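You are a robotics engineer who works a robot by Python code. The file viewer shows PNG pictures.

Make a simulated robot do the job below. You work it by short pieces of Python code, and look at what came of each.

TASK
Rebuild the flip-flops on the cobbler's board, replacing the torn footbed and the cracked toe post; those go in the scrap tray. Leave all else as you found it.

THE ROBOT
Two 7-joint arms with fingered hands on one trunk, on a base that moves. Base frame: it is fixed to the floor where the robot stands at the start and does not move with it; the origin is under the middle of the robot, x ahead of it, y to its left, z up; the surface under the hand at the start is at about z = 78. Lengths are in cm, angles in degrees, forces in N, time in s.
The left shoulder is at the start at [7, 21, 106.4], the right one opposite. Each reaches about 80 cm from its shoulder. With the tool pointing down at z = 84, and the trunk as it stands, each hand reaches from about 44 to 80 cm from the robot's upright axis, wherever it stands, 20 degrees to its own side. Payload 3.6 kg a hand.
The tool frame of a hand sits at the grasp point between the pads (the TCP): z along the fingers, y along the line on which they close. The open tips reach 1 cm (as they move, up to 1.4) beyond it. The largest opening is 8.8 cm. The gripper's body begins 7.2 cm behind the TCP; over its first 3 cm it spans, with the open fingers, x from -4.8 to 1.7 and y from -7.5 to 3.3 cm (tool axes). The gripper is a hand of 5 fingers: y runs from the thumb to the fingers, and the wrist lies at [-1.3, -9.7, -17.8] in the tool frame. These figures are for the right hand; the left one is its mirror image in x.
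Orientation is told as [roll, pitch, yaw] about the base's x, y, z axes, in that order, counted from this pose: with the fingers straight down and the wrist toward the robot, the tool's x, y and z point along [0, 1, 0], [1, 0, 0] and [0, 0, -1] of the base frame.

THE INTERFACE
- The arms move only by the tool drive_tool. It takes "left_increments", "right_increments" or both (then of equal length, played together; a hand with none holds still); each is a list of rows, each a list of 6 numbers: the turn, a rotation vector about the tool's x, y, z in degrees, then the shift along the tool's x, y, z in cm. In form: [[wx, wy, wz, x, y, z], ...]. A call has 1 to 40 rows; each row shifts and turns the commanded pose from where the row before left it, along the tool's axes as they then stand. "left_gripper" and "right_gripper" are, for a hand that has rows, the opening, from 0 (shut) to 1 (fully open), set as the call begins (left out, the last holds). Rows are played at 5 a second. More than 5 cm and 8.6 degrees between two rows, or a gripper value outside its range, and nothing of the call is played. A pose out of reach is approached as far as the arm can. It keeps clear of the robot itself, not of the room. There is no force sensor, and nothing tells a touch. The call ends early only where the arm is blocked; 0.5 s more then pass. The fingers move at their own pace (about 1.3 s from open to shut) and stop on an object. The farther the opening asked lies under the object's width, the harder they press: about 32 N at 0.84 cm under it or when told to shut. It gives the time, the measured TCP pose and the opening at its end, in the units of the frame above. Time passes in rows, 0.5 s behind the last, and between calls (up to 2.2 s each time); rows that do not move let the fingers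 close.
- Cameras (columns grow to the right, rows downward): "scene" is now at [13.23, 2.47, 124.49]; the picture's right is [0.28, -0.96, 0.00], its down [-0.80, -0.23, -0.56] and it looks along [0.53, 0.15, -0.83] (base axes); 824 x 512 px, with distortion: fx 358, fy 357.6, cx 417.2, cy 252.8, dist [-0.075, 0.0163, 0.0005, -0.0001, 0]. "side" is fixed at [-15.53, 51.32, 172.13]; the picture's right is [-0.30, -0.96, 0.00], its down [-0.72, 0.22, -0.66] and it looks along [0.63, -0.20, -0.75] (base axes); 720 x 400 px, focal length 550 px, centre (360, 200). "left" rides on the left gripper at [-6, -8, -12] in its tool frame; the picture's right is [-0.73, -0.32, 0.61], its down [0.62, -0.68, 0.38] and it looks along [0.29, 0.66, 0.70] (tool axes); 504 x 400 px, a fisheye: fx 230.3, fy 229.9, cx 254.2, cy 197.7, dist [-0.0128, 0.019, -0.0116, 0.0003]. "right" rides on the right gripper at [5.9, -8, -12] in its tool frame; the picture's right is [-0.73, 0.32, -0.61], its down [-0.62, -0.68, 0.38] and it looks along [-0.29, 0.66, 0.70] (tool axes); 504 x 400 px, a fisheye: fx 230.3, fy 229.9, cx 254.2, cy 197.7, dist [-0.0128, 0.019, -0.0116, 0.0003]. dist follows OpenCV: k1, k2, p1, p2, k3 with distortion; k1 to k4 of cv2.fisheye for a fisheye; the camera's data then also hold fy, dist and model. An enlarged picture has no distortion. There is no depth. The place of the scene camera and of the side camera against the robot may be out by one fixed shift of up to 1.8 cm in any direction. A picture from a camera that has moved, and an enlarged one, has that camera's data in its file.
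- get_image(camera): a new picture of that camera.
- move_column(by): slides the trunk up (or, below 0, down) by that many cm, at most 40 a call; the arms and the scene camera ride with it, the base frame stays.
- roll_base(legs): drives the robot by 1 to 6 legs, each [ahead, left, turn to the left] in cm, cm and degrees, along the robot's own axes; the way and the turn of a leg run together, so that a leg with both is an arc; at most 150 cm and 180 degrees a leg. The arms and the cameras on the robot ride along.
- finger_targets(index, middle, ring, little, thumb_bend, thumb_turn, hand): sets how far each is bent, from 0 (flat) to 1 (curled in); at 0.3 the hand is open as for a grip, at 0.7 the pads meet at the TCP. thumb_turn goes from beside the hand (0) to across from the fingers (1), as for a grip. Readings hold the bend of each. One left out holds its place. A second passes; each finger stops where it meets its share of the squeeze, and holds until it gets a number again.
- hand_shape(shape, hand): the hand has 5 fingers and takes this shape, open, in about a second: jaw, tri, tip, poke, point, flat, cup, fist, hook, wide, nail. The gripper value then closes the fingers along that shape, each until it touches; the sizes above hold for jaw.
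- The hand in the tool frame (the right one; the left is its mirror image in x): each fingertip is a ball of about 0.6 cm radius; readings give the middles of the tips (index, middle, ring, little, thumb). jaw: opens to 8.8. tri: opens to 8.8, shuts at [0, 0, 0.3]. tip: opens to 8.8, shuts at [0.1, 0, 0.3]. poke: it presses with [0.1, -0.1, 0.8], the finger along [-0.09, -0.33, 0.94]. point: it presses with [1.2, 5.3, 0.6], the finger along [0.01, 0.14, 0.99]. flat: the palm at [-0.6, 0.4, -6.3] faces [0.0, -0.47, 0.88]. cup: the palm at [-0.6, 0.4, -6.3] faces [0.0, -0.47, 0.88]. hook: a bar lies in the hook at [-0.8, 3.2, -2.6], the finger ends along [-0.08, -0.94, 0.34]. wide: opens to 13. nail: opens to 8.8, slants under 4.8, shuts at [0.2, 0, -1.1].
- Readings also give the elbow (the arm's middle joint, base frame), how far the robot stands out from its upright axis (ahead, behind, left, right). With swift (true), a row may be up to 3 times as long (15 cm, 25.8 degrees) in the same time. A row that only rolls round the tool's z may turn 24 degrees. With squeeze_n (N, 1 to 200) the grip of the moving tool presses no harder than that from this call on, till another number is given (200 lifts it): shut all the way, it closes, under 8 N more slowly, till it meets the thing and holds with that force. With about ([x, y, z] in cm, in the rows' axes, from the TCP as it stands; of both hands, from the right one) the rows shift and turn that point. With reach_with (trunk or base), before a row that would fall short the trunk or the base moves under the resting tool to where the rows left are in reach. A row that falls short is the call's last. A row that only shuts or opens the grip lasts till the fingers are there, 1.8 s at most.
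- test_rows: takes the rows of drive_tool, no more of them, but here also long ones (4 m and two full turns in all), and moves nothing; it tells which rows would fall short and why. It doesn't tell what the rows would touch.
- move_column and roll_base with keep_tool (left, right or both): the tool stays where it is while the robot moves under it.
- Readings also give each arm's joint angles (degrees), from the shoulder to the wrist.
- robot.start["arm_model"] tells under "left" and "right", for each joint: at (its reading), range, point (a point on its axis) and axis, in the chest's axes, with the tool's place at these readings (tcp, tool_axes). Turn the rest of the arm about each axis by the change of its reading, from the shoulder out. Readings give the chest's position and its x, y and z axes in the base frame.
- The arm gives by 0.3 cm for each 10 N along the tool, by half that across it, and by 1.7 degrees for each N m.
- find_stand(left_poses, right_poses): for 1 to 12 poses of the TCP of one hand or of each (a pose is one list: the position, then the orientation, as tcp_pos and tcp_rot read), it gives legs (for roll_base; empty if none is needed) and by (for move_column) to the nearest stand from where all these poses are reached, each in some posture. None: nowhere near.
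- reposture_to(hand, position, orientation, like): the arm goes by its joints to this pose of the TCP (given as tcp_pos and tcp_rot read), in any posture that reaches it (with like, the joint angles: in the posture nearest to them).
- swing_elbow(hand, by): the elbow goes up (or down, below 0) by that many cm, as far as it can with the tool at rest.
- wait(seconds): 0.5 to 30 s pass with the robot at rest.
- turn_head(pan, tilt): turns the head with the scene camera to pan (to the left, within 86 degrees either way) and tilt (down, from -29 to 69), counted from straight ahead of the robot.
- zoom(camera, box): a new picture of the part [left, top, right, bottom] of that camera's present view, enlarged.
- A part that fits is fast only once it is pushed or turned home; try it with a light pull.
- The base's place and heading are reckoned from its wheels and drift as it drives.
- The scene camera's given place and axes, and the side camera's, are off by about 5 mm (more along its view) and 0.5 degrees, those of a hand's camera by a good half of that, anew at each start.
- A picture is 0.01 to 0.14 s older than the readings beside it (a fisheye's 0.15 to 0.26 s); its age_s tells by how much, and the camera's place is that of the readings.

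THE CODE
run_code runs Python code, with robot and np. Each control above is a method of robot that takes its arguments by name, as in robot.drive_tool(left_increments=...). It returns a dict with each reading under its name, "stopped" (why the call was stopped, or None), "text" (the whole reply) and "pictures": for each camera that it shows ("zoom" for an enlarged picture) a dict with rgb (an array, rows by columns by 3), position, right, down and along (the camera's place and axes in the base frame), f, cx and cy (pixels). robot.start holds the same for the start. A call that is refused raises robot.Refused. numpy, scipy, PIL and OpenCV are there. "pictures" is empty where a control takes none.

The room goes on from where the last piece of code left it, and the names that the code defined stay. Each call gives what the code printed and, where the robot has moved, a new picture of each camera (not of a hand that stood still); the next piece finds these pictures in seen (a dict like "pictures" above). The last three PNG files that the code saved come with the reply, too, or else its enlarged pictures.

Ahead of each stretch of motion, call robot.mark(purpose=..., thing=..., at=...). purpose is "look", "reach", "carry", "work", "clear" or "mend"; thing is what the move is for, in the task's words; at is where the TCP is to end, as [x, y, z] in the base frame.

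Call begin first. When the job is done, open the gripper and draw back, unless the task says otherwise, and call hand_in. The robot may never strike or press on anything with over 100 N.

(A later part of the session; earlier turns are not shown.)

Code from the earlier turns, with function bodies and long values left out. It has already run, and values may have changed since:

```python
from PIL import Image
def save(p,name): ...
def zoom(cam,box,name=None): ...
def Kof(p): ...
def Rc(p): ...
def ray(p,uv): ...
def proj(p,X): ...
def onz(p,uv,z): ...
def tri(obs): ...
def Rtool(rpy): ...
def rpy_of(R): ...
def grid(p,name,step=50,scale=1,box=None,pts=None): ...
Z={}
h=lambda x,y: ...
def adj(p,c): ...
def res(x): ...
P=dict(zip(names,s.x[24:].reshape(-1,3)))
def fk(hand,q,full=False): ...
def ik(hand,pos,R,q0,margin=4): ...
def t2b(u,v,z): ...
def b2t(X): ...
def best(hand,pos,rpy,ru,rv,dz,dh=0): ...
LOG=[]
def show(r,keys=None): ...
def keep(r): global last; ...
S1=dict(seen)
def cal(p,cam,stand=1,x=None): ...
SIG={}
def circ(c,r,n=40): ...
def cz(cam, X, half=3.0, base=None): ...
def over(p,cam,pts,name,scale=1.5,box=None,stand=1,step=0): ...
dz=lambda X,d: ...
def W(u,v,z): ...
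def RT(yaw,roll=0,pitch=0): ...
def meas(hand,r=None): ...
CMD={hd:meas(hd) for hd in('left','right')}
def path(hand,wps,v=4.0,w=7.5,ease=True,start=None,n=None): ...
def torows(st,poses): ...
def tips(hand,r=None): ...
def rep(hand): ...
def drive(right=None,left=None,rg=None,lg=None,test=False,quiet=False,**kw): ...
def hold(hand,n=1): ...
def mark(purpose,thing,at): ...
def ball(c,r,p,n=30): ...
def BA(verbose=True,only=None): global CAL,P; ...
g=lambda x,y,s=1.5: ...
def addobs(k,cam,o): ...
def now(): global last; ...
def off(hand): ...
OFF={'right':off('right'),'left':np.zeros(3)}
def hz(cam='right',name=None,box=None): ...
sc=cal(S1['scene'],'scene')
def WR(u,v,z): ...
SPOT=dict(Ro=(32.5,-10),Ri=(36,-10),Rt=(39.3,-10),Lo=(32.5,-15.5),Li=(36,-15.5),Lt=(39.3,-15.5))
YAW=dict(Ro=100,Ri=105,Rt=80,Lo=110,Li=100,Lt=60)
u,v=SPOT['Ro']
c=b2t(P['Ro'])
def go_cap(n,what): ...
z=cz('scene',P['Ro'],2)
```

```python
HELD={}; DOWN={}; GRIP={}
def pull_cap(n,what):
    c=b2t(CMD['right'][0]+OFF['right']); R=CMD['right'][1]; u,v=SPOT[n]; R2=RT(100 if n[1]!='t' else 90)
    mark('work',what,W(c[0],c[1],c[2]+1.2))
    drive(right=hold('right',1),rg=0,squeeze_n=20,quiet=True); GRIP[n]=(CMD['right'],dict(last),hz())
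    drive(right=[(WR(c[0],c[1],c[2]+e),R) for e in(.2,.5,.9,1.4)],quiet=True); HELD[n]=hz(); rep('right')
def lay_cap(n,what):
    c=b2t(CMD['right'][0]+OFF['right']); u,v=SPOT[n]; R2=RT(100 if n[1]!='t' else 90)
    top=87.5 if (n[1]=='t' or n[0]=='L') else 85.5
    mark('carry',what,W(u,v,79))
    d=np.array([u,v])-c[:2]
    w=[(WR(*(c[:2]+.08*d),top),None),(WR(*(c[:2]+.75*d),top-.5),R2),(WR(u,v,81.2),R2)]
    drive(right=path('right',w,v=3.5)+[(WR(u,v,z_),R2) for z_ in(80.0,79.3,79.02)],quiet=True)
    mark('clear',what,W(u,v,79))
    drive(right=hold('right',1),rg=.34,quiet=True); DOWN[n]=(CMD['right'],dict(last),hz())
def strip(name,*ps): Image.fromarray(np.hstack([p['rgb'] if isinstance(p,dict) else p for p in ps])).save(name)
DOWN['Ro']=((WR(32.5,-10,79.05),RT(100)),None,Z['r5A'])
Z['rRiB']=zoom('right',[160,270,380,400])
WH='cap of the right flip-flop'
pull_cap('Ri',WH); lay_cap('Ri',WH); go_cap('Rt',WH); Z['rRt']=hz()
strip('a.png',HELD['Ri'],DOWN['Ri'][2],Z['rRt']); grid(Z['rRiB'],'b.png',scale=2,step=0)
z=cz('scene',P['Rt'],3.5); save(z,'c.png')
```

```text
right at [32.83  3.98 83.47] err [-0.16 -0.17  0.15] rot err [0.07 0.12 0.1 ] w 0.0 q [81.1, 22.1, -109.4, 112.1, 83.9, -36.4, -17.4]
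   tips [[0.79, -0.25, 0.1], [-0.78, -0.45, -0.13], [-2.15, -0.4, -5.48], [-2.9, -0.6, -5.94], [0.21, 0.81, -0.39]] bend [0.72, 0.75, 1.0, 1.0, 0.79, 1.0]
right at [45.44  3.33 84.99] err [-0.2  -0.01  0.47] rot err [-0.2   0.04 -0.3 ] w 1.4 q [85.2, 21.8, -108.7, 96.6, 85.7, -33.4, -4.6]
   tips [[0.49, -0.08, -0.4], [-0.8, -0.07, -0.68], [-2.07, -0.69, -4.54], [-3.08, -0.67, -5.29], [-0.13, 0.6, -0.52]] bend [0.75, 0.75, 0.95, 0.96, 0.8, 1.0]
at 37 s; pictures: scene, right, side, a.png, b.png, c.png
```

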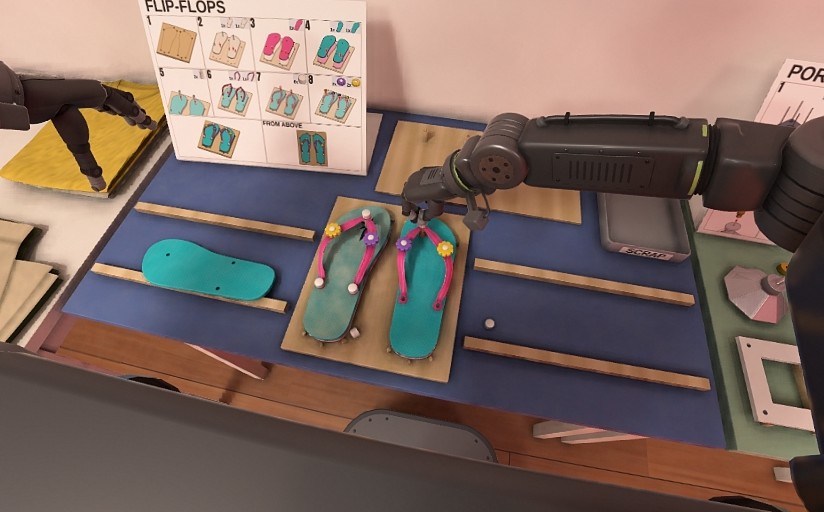

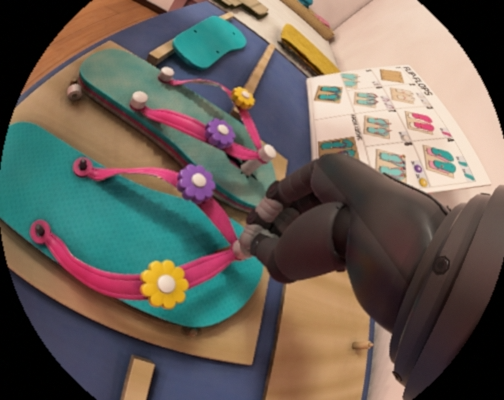

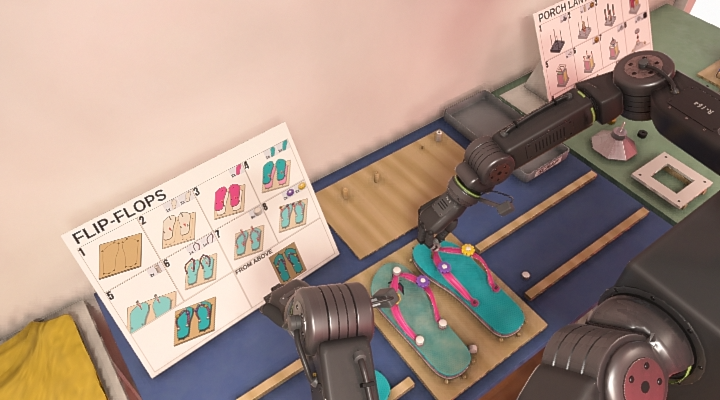

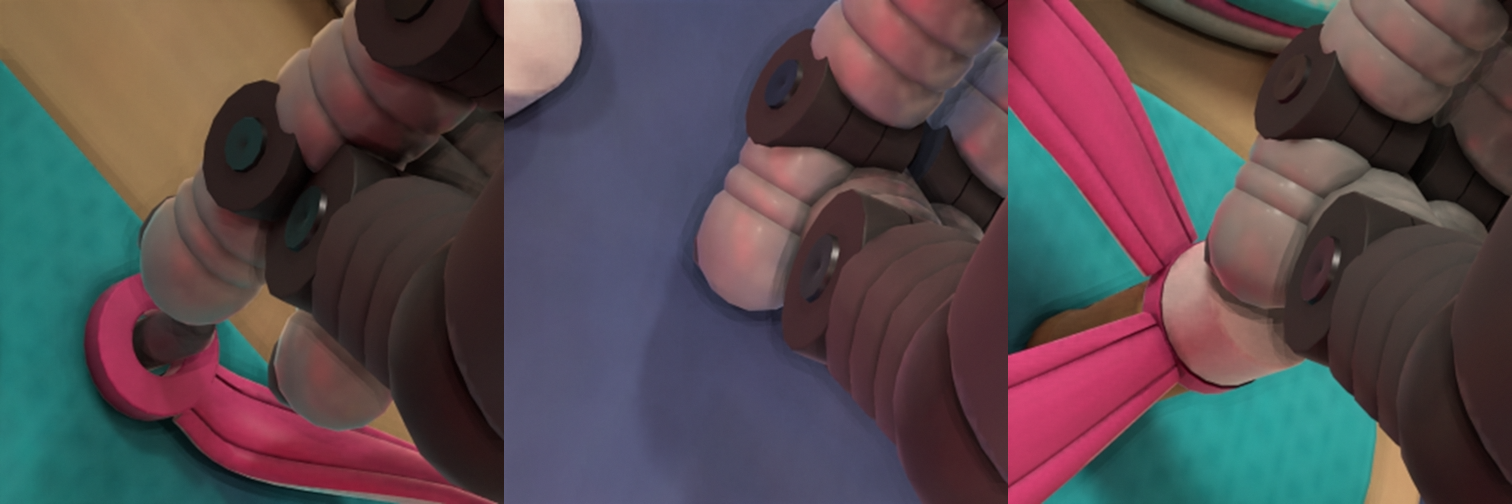

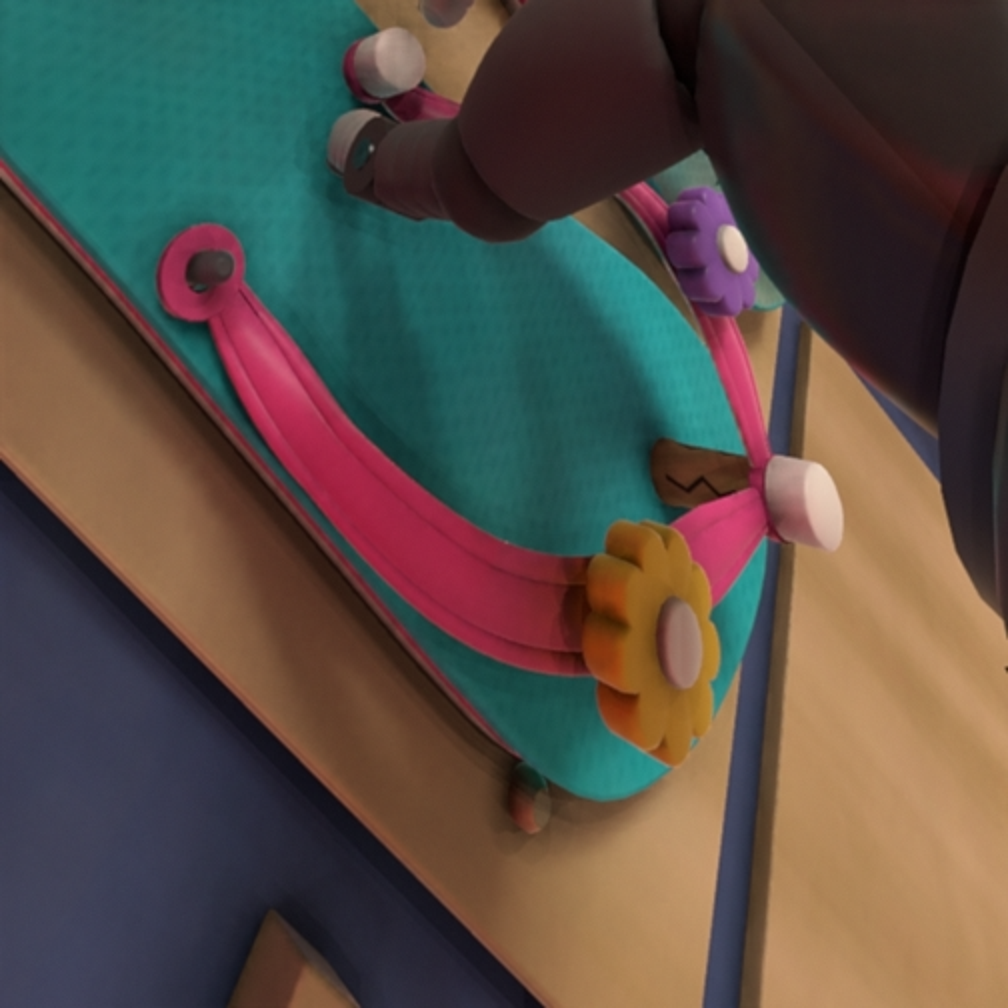

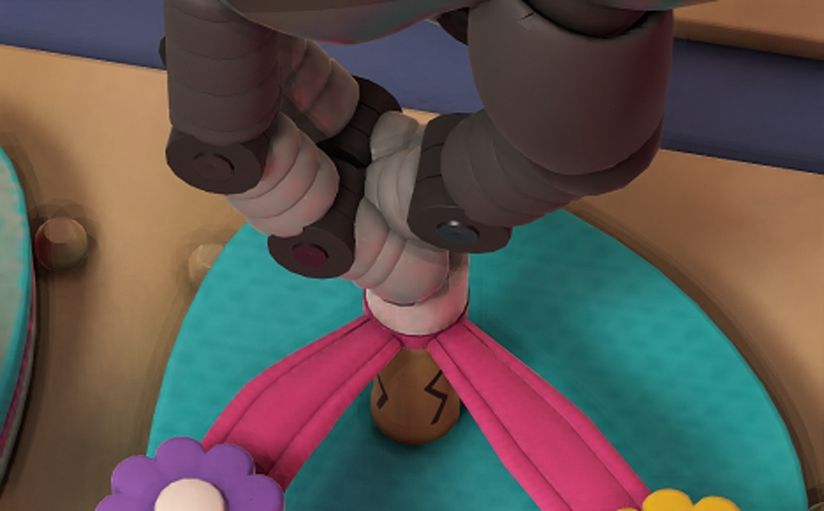

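```python
for r_ in LOG[-7:]: print(r_['time_s'],b2t(r_['right_tcp_pos']),r_['right_grip_width'],[r_['right_fingertips'][i] for i in(0,1,4)],r_['right_bend'],r_['stopped'])
print(LOG[-1]['text'][-700:])
strip('a.png',Z['rRi'],GRIP['Ri'][2])
z=zoom('scene',[330,315,380,350]); Z['sLost']=z; save(z,'b.png')
z=zoom('right',[55,70,100,115]); Z['rLost']=z; save(z,'c.png')
```

```text
17.6 [ 32.44 -10.07  79.02] 3.15 [[0.71, 2.12, 0.33], [-0.75, 2.08, 0.4], [-0.05, -2.2, 0.18]] [0.56, 0.57, 0.96, 0.96, 0.55, 1.0] None
20.0 [32.79  3.97 82.  ] 3.15 [[0.71, 2.12, 0.33], [-0.75, 2.08, 0.4], [-0.05, -2.2, 0.18]] [0.56, 0.57, 0.95, 0.96, 0.55, 1.0] None
22.0 [32.76  3.92 81.96] 0.48 [[0.76, 0.51, 0.25], [-0.83, 0.74, 0.32], [0.03, -1.01, 0.25]] [0.7, 0.69, 0.99, 0.99, 0.66, 1.0] None
23.4 [32.83  3.98 83.47] 0.0 [[0.79, -0.25, 0.1], [-0.78, -0.45, -0.13], [0.21, 0.81, -0.39]] [0.72, 0.75, 1.0, 1.0, 0.79, 1.0] None
26.2 [35.85 -9.97 79.04] 0.0 [[0.64, -0.19, 0.26], [-0.83, -0.65, -0.14], [-0.04, 0.98, -0.36]] [0.72, 0.75, 1.0, 1.0, 0.77, 1.0] None
31.4 [35.85 -9.97 79.04] 1.35 [[0.53, -0.12, -0.33], [-0.8, -0.07, -0.68], [-0.03, 0.75, -0.59]] [0.74, 0.76, 0.95, 0.96, 0.8, 1.0] None
34.7 [45.44  3.33 84.99] 1.4 [[0.49, -0.08, -0.4], [-0.8, -0.07, -0.68], [-0.13, 0.6, -0.52]] [0.75, 0.75, 0.95, 0.96, 0.8, 1.0] None
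, 84.99]
right_tcp_rot: [0.0, 0.2, 98.5]
right_grip_width: 1.4
right_shape: tri
right_bend: [0.75, 0.75, 0.95, 0.96, 0.8, 1.0]
right_fingertips: [[0.49, -0.08, -0.4], [-0.8, -0.07, -0.68], [-2.07, -0.69, -4.54], [-3.08, -0.67, -5.29], [-0.13, 0.6, -0.52]]
right_joint angles: [85.2, 21.8, -108.7, 96.6, 85.7, -33.4, -4.6]
right_elbow: [44.51, -19.57, 113.27]
right joints allow a turn about the tool's z of: [0.0, -80.0]
trunk travel left (down, up): [-70.0, 24.0]
robot x, y, heading: [0.45, -2.84, 19.2]
stands out: [51.5, 26.7, 57.4, 36.5]
chest position: [0.55, -2.84, 116.55]
chest axes: [[0.9451, 0.3268, -0.0009], [-0.3268, 0.9451, -0.0012], [0.0004, 0.0014, 1.0]]
head pan, tilt: [10.1, 60.0]
at 39 s; pictures: a.png, b.png, c.png
```

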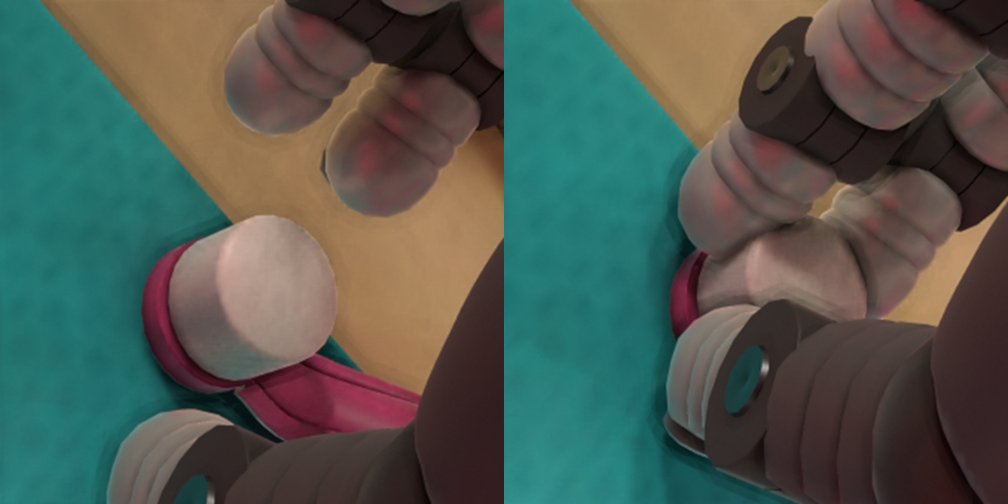

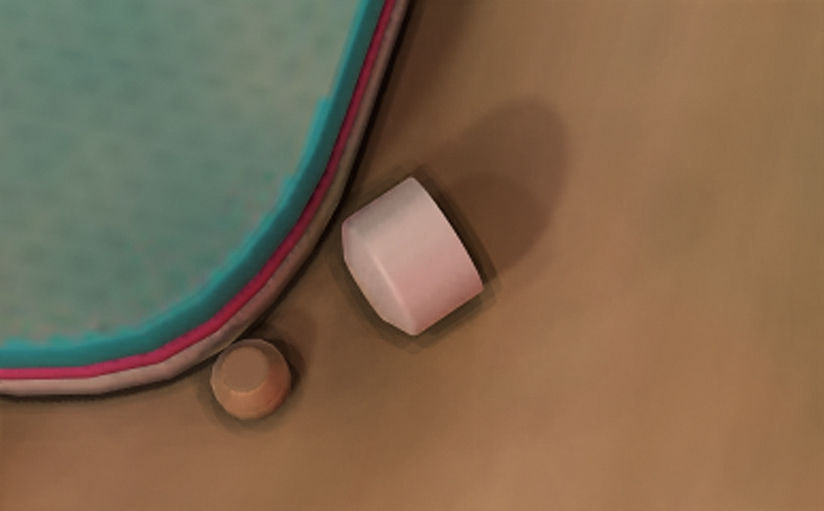

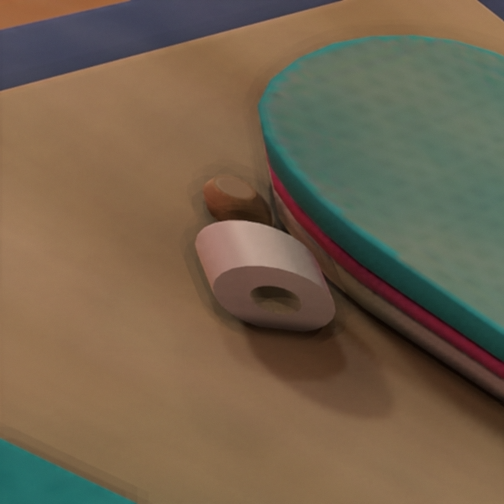

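```python
c=b2t(P['Rt'])
mark('mend','cap of the right flip-flop',W(c[0],c[1],87.5))
r=drive(right=path('right',[(WR(c[0],c[1],87.5),None)],v=1.5))
r=drive(right=hold('right',2),rg=.55,squeeze_n=200)
z=zoom('right',[190,160,320,290]); save(z,'a.png')
```

```text
right at [45.53  3.1  87.57] err [-0.11 -0.24  0.21] rot err [-0.28  0.15 -0.3 ] w 1.45 q [87.7, 22.6, -107.7, 98.6, 87.3, -35.2, -3.9]
   tips [[0.49, -0.08, -0.4], [-0.8, -0.07, -0.68], [-2.07, -0.69, -4.54], [-3.08, -0.67, -5.29], [-0.04, 0.72, -0.62]] bend [0.75, 0.75, 0.95, 0.96, 0.8, 1.0]
right at [45.54  3.1  87.57] err [-0.1  -0.24  0.21] rot err [-0.28  0.15 -0.3 ] w 4.74 q [87.7, 22.6, -107.7, 98.6, 87.3, -35.2, -3.9]
   tips [[0.69, 3.0, 0.3], [-0.7, 3.01, 0.21], [-2.07, -0.69, -4.54], [-3.08, -0.67, -5.29], [-0.1, -3.13, 0.15]] bend [0.48, 0.48, 0.95, 0.96, 0.49, 1.0]
at 43 s; pictures: scene, right, side, a.png
```

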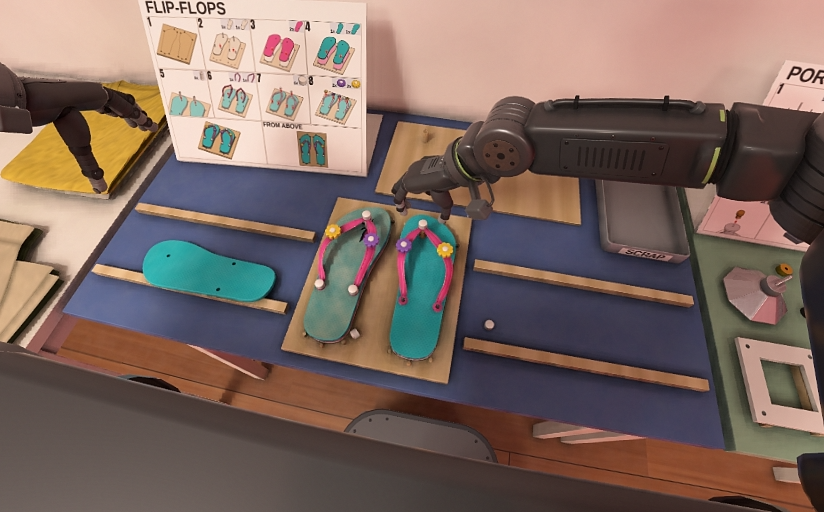

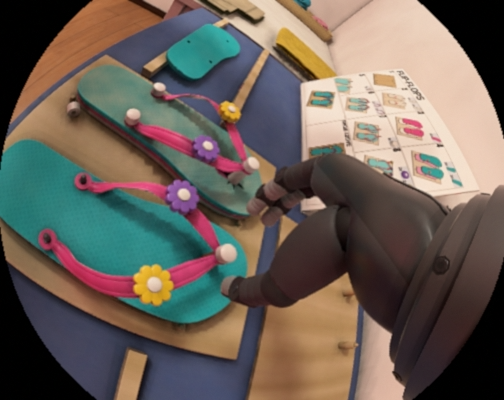

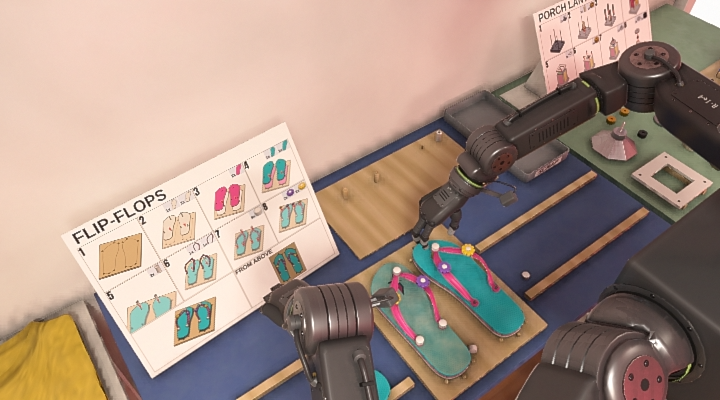

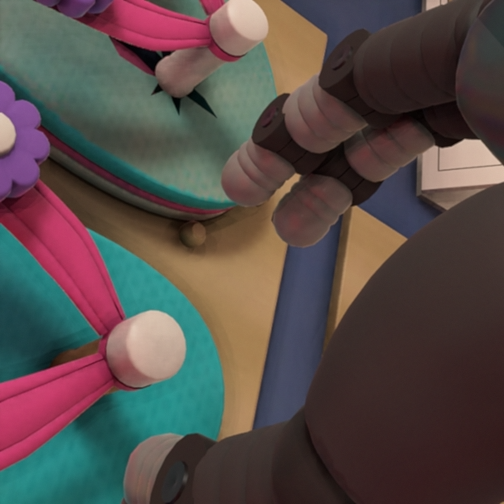

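```python
Z['r6A']=z; Z['r6B']=zoom('right',[120,75,275,230]); Z['r6C']=zoom('right',[30,160,250,320]); Z['r6D']=zoom('right',[55,80,100,125])
OFF['right']=t2b(-.13,-.2,.16)
c=b2t(P['Rt']); zt=c[2]-.1
mark('reach',WH,W(c[0],c[1],zt))
r=drive(right=[(WR(c[0],c[1],zt+e),RT(80)) for e in(2.2,1.3,.5,.1,0)],rg=.33)
Z['rRt']=hz()
grid(Z['r6B'],'b.png',scale=2,step=0); grid(Z['r6C'],'c.png',scale=2,step=0); save(Z['rRt'],'a.png')
```

```text
right at [45.46  3.04 84.62] err [-0.19 -0.35  0.14] rot err [-0.28  0.15 -0.3 ] w 2.77 q [84.4, 21.7, -108.8, 96.3, 84.9, -33.2, -4.6]
   tips [[0.71, 2.0, 0.23], [-0.71, 1.98, 0.27], [-2.07, -0.69, -4.54], [-3.06, -0.79, -5.28], [-0.01, -2.11, 0.31]] bend [0.57, 0.57, 0.95, 0.96, 0.59, 1.0]
at 44 s; pictures: scene, right, side, b.png, c.png, a.png
```

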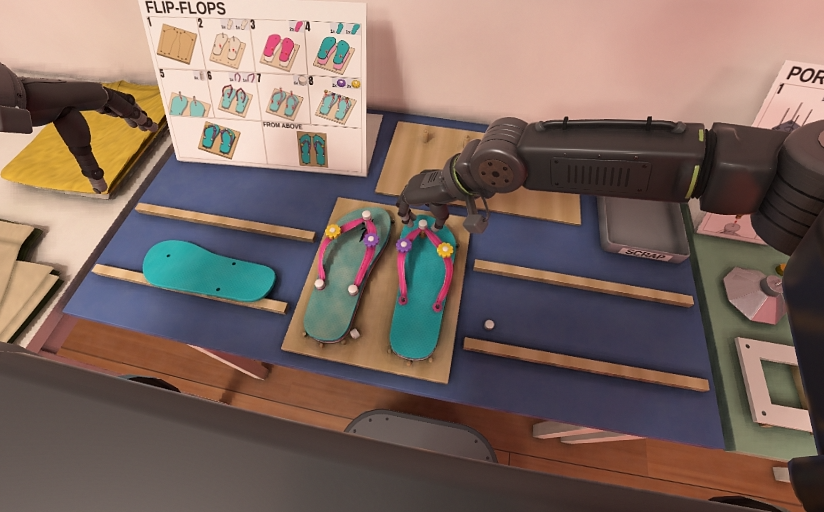

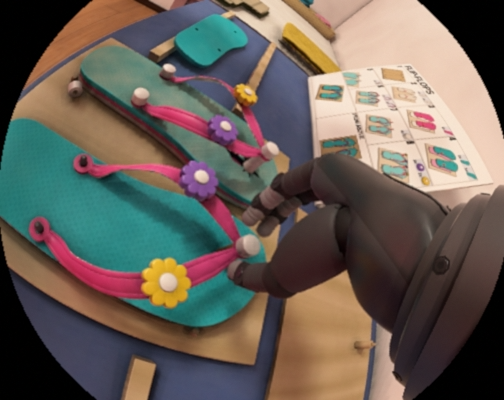

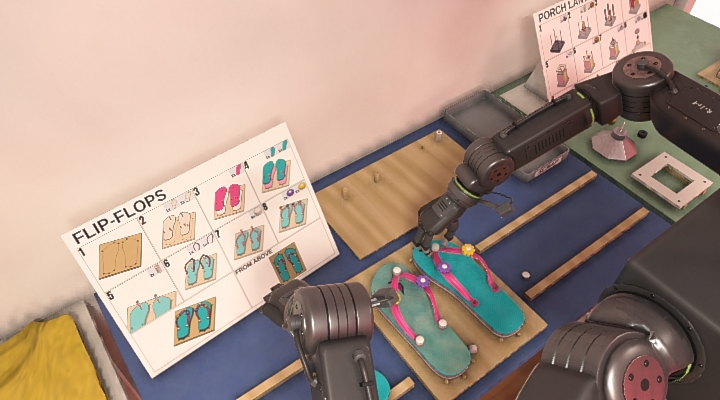

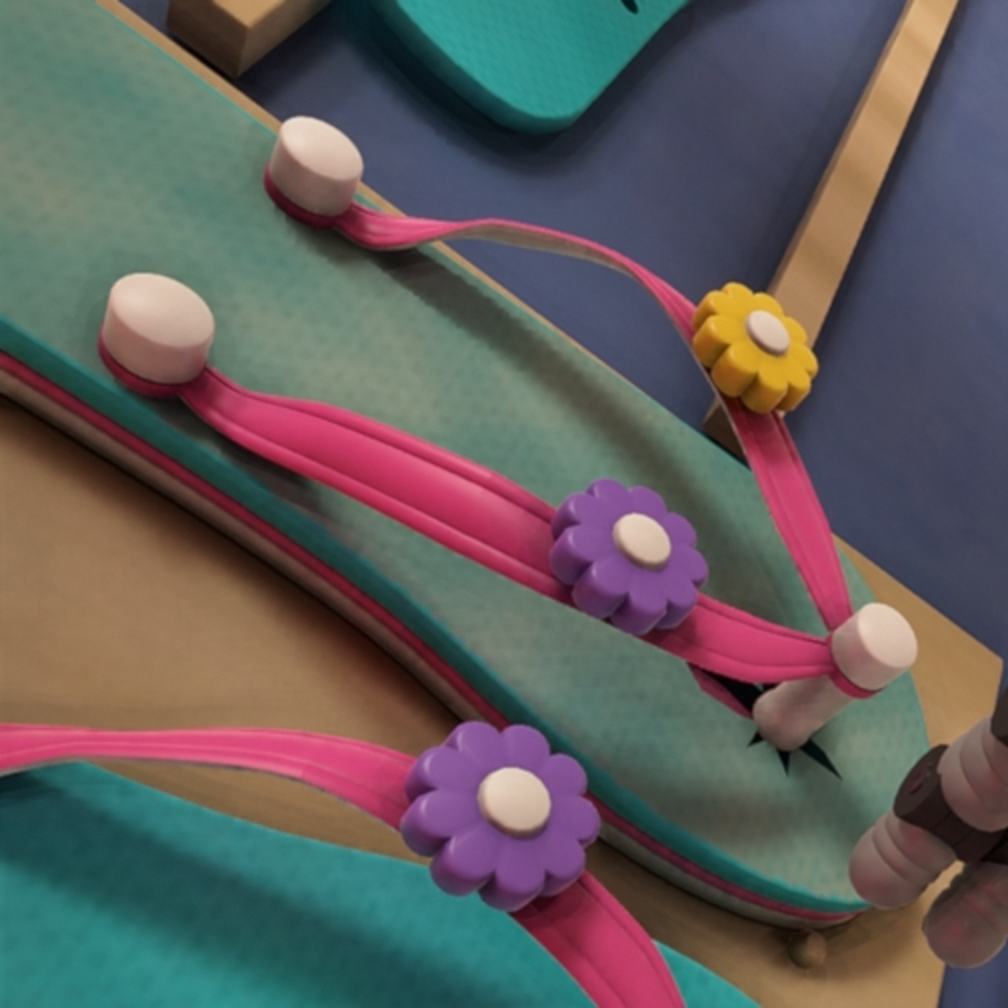

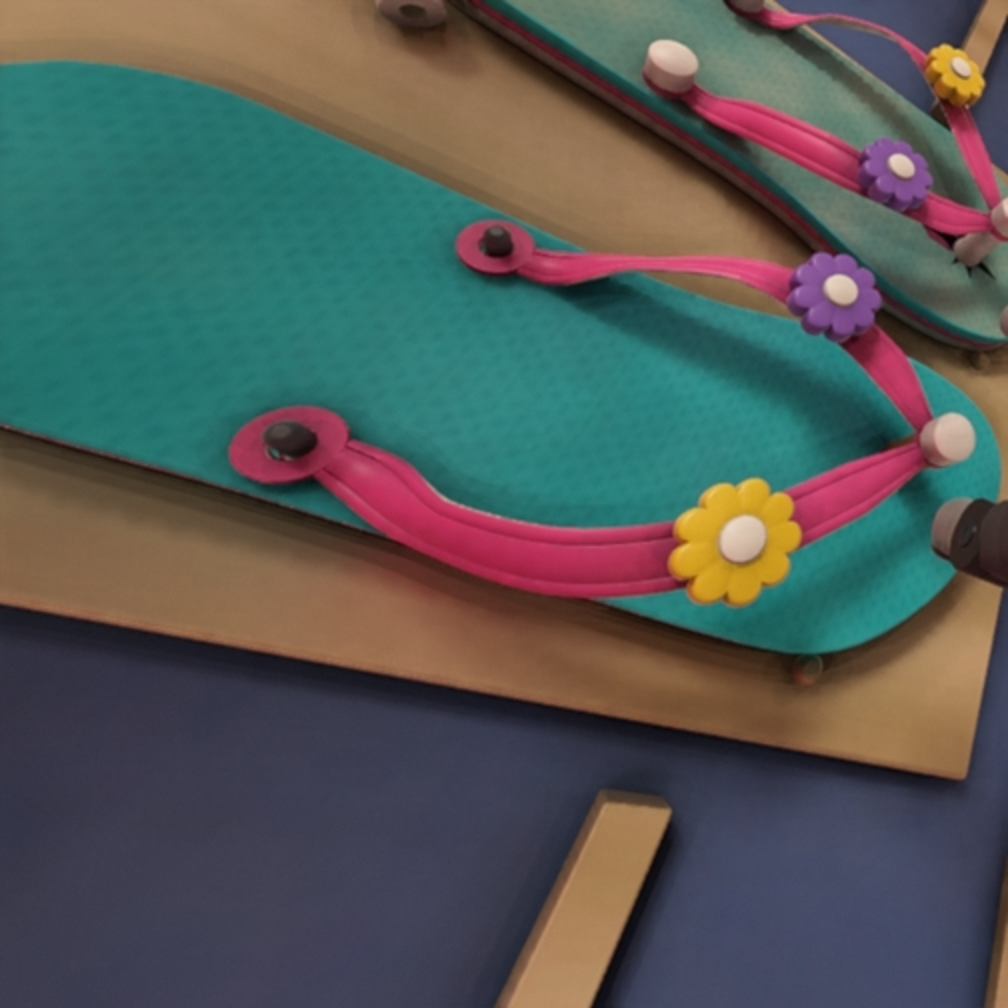

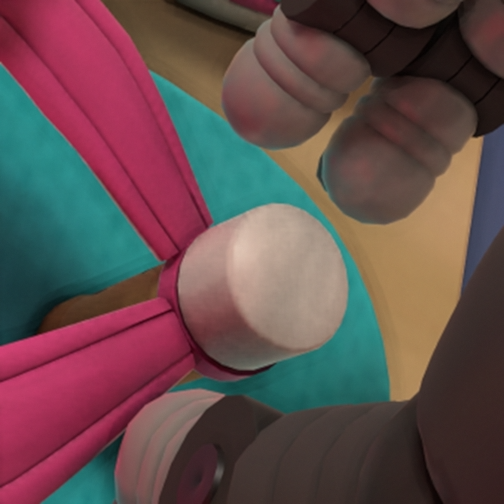

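```python
def close_cap(n,what,sq=8):
    c=b2t(CMD['right'][0]+OFF['right'])
    mark('work',what,W(c[0],c[1],c[2]+1.2))
    drive(right=hold('right',1),rg=0,squeeze_n=sq); GRIP[n]=(CMD['right'],dict(last),hz())
    t=np.array(last['right_fingertips']); return min(t[0,1],t[1,1])-t[4,1]
def pull(n,steps=(.15,.3,.5,.8,1.2)):
    p,R=CMD['right']
    drive(right=[(dz(p,e),R) for e in steps]); HELD[n]=hz()
    t=np.array(last['right_fingertips']); return min(t[0,1],t[1,1])-t[4,1]
gap=close_cap('Rt',WH); print(gap)
if gap>1.65: print(pull('Rt')); strip('a.png',GRIP['Rt'][2],HELD['Rt'])
else: strip('a.png',GRIP['Rt'][2])
```

```text
right at [45.47  3.18 84.69] err [-0.18 -0.21  0.21] rot err [-0.28  0.15 -0.3 ] w 0.79 q [84.4, 21.8, -108.7, 96.3, 84.9, -33.2, -4.5]
   tips [[0.83, 0.86, 0.41], [-0.66, 0.93, 0.29], [-2.07, -0.62, -4.79], [-3.1, -0.66, -5.43], [0.0, -1.12, 0.16]] bend [0.66, 0.67, 0.96, 0.98, 0.66, 1.0]
1.98
right at [45.52  3.23 85.69] err [-0.13 -0.16  0.01] rot err [-0.3   0.05 -0.2 ] w 0.69 q [85.4, 22.0, -108.0, 97.1, 85.6, -34.3, -4.3]
   tips [[0.73, 0.67, 0.3], [-0.66, 0.93, 0.29], [-2.06, -0.38, -5.39], [-3.12, -0.51, -5.89], [-0.1, -1.03, 0.2]] bend [0.68, 0.67, 1.0, 1.0, 0.66, 1.0]
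1.7000000000000002
at 47 s; pictures: scene, right, side, a.png
```

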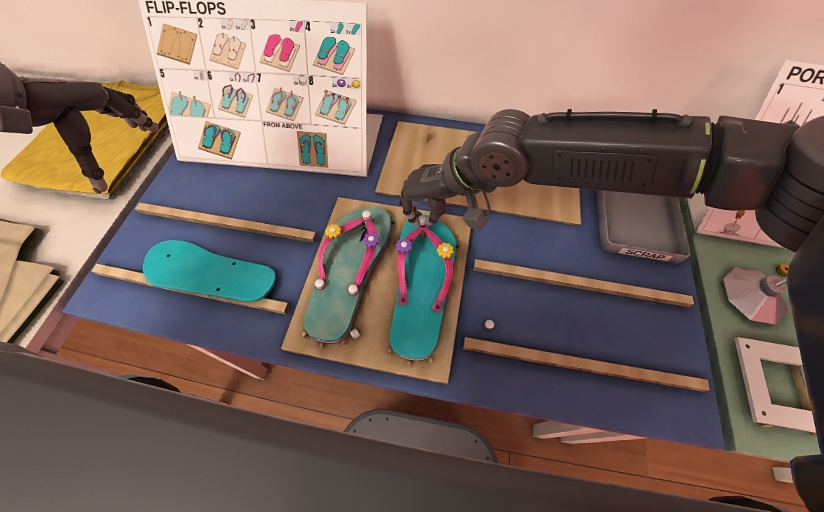

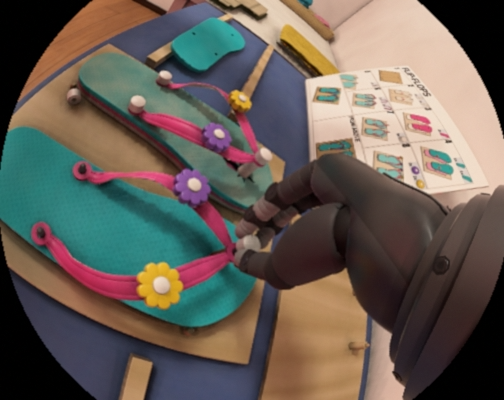

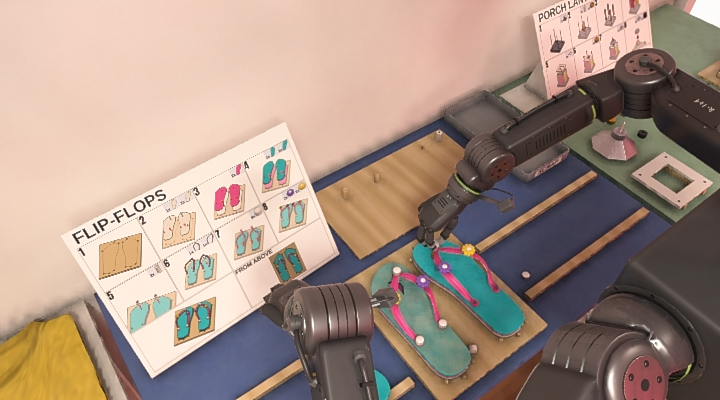

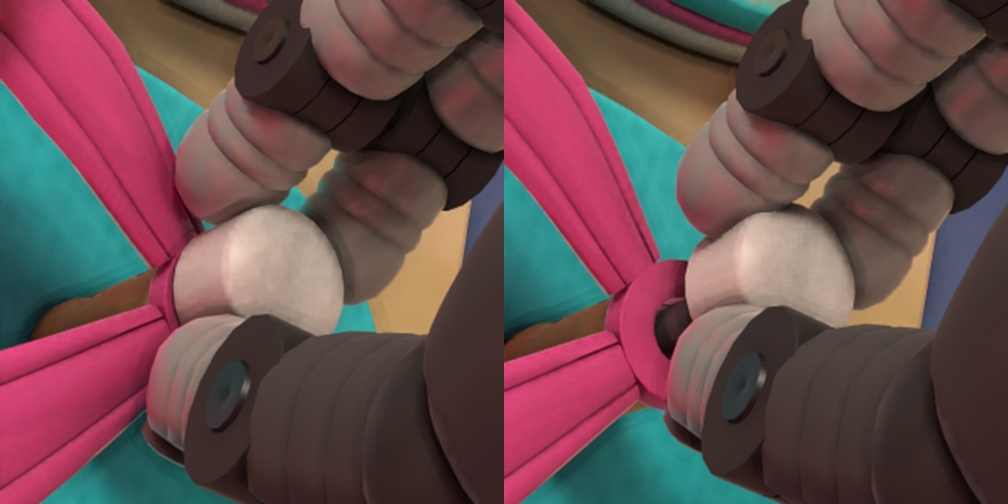

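```python
def lay_cap(n,what):
    c=b2t(CMD['right'][0]+OFF['right']); u,v=SPOT[n]; R2=RT(100 if n[1]!='t' else 90)
    top=87.8 if (n[1]=='t' or n[0]=='L') else 85.5
    mark('carry',what,W(u,v,79))
    d=np.array([u,v])-c[:2]
    w=[(WR(*(c[:2]+.08*d),top),None),(WR(*(c[:2]+.75*d),top-.5),R2),(WR(u,v,81.2),R2)]
    drive(right=path('right',w,v=3.8)+[(WR(u,v,z_),R2) for z_ in(79.9,79.25,79.0)]); pre=hz()
    mark('clear',what,W(u,v,79))
    drive(right=hold('right',1),rg=.33,quiet=True); DOWN[n]=(CMD['right'],dict(last),hz(),pre)
def go_cap(n,what):
    c=b2t(P[n]); p=b2t(CMD['right'][0]+OFF['right']); zt=c[2]-.1; R=RT(YAW[n])
    top=87.8 if (n[1]=='t' or n[0]=='L') else 85.5
    mark('reach',what,W(c[0],c[1],zt))
    d=np.array(c[:2])-p[:2]
    w=[(WR(p[0],p[1],p[2]+2.5),None),(WR(*(p[:2]+.25*d),top),None),(WR(*(p[:2]+.92*d),top),R),(WR(c[0],c[1],zt+2),R)]
    return drive(right=path('right',w,v=3.8)+[(WR(c[0],c[1],zt+e),R) for e in(1,.3,0)])
lay_cap('Rt',WH)
addobs('r6A','right',dict(Rt=(155,344),Lt=(243,22)))
addobs('r6B','right',dict(Lo=h(321,149),Li=h(161,308),Ly=h(769,330),Lp=h(644,538),Rp=h(515,799),Lt=h(886,634)))
addobs('r6C','right',dict(Ry=h(743,537),Rp=h(841,289),Rt=h(953,436),Lp=h(901,165),Ly=h(961,66),Li=h(671,55),bFR=h(965,778),pRo=h(293,435),pRi=h(498,234)))
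addobs('rRt','right',dict(Rt=(287,277))); addobs('rRi','right',dict(Ri=(276,287)))
addobs('sRo','scene',dict(pRo=(412,265)))
addobs('rRiB','right',dict(pRo=h(226,264),Ri=h(399,60),Rp=h(735,248),Ry=h(683,643),Rt=h(822,506)))
for k in('rRt','rRi','sRo'): SIG[k]=2
BA(only=['Ro','Ri','Rt','Lt','Li','Lo','pRo','Ly','Lp','Ry','Rp'])
strip('a.png',DOWN['Rt'][3],DOWN['Rt'][2])
```

```text
right at [39.19 -9.93 79.14] err [-0.24 -0.13  0.3 ] rot err [-0.1  0.3 -0. ] w 0.64 q [77.5, 44.4, -112.3, 109.4, 91.4, -30.9, -33.7]
   tips [[0.73, 0.67, 0.3], [-0.66, 0.93, 0.29], [-2.2, -0.38, -5.48], [-3.12, -0.51, -5.89], [-0.06, -1.04, 0.26]] bend [0.69, 0.68, 1.0, 1.0, 0.67, 1.0]
cost 94.36725999753287 581
[[ 0.03 -0.12  0.28  0.07  0.26  0.61]
 [ 0.65  0.1   0.17  0.08  0.22  0.14]
 [ 0.05 -0.2  -0.45 -0.02 -0.24  0.08]
 [-0.16 -0.24  0.32  0.09 -0.18  0.06]
 [-0.09 -0.98 -0.48  0.02  0.07  0.03]]
Li [32.85 12.01 82.09] [0.06 0.06 0.07]
Lo [32.77 17.53 82.07] [0.07 0.07 0.07]
Lp [40.55 10.68 85.32] [0.06 0.06 0.07]
Lt [45.49 12.83 84.68] [0.06 0.07 0.08]
Ly [40.94 17.26 85.33] [0.07 0.07 0.07]
Ri [32.85  4.01 82.08] [0.05 0.05 0.07]
Ro [32.79 -1.48 82.11] [0.04 0.04 0.07]
Rp [40.54  5.36 85.3 ] [0.05 0.05 0.07]
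Rt [45.52  3.2  84.68] [0.05 0.05 0.07]
Ry [40.96 -1.19 85.31] [0.04 0.04 0.07]
i3 off [-0.02  0.04 -0.03]
m3 off [0.01 0.08 0.03]
pRo [32.88 -1.37 81.68] [0.05 0.05 0.1 ]
t3 off [-0.13  0.09  0.01]
sA {'Li': [-2.6, -0.7]}
r6C {'pRo': [0.0, -2.0]}
at 51 s; pictures: scene, right, side, a.png
```

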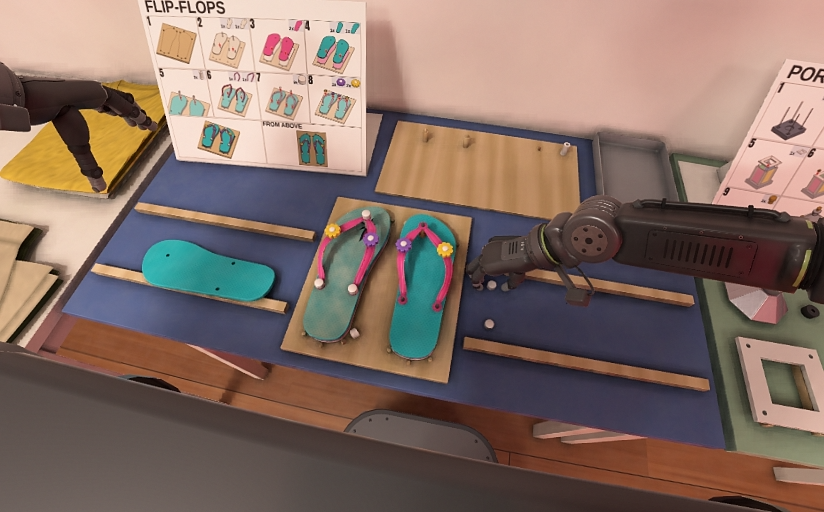

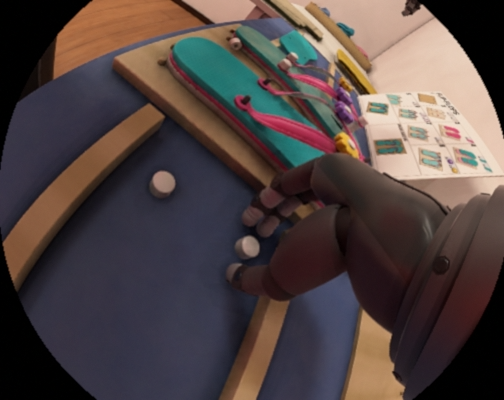

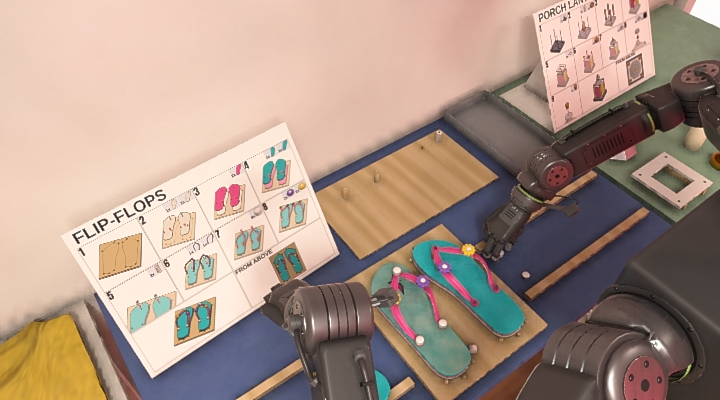

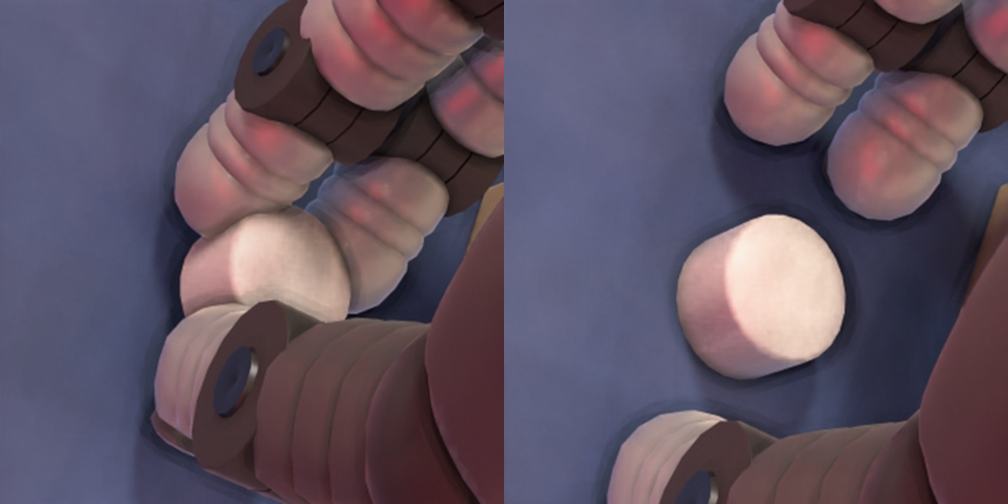

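```python
WL='cap of the left flip-flop'
OFF['right']=t2b(-.17,-.2,.16)
go_cap('Lt',WL); Z['rLt']=hz(name='a.png')
Z['r7B']=zoom('right',[100,250,300,400]); grid(Z['r7B'],'b.png',scale=2,step=0)
Z['r7C']=zoom('right',[80,130,280,300]); grid(Z['r7C'],'c.png',scale=2,step=0)
```

```text
right at [45.54 12.81 84.5 ] err [-0.13 -0.22  0.08] rot err [-0.17  0.1  -0.2 ] w 2.95 q [81.4, 5.4, -105.7, 89.0, 57.6, -42.1, 39.8]
   tips [[0.69, 2.03, 0.29], [-0.76, 2.14, 0.27], [-2.1, -0.63, -4.57], [-3.15, -0.68, -5.26], [-0.05, -2.21, 0.32]] bend [0.57, 0.57, 0.95, 0.96, 0.57, 1.0]
at 54 s; pictures: scene, right, side, a.png, b.png, c.png
```

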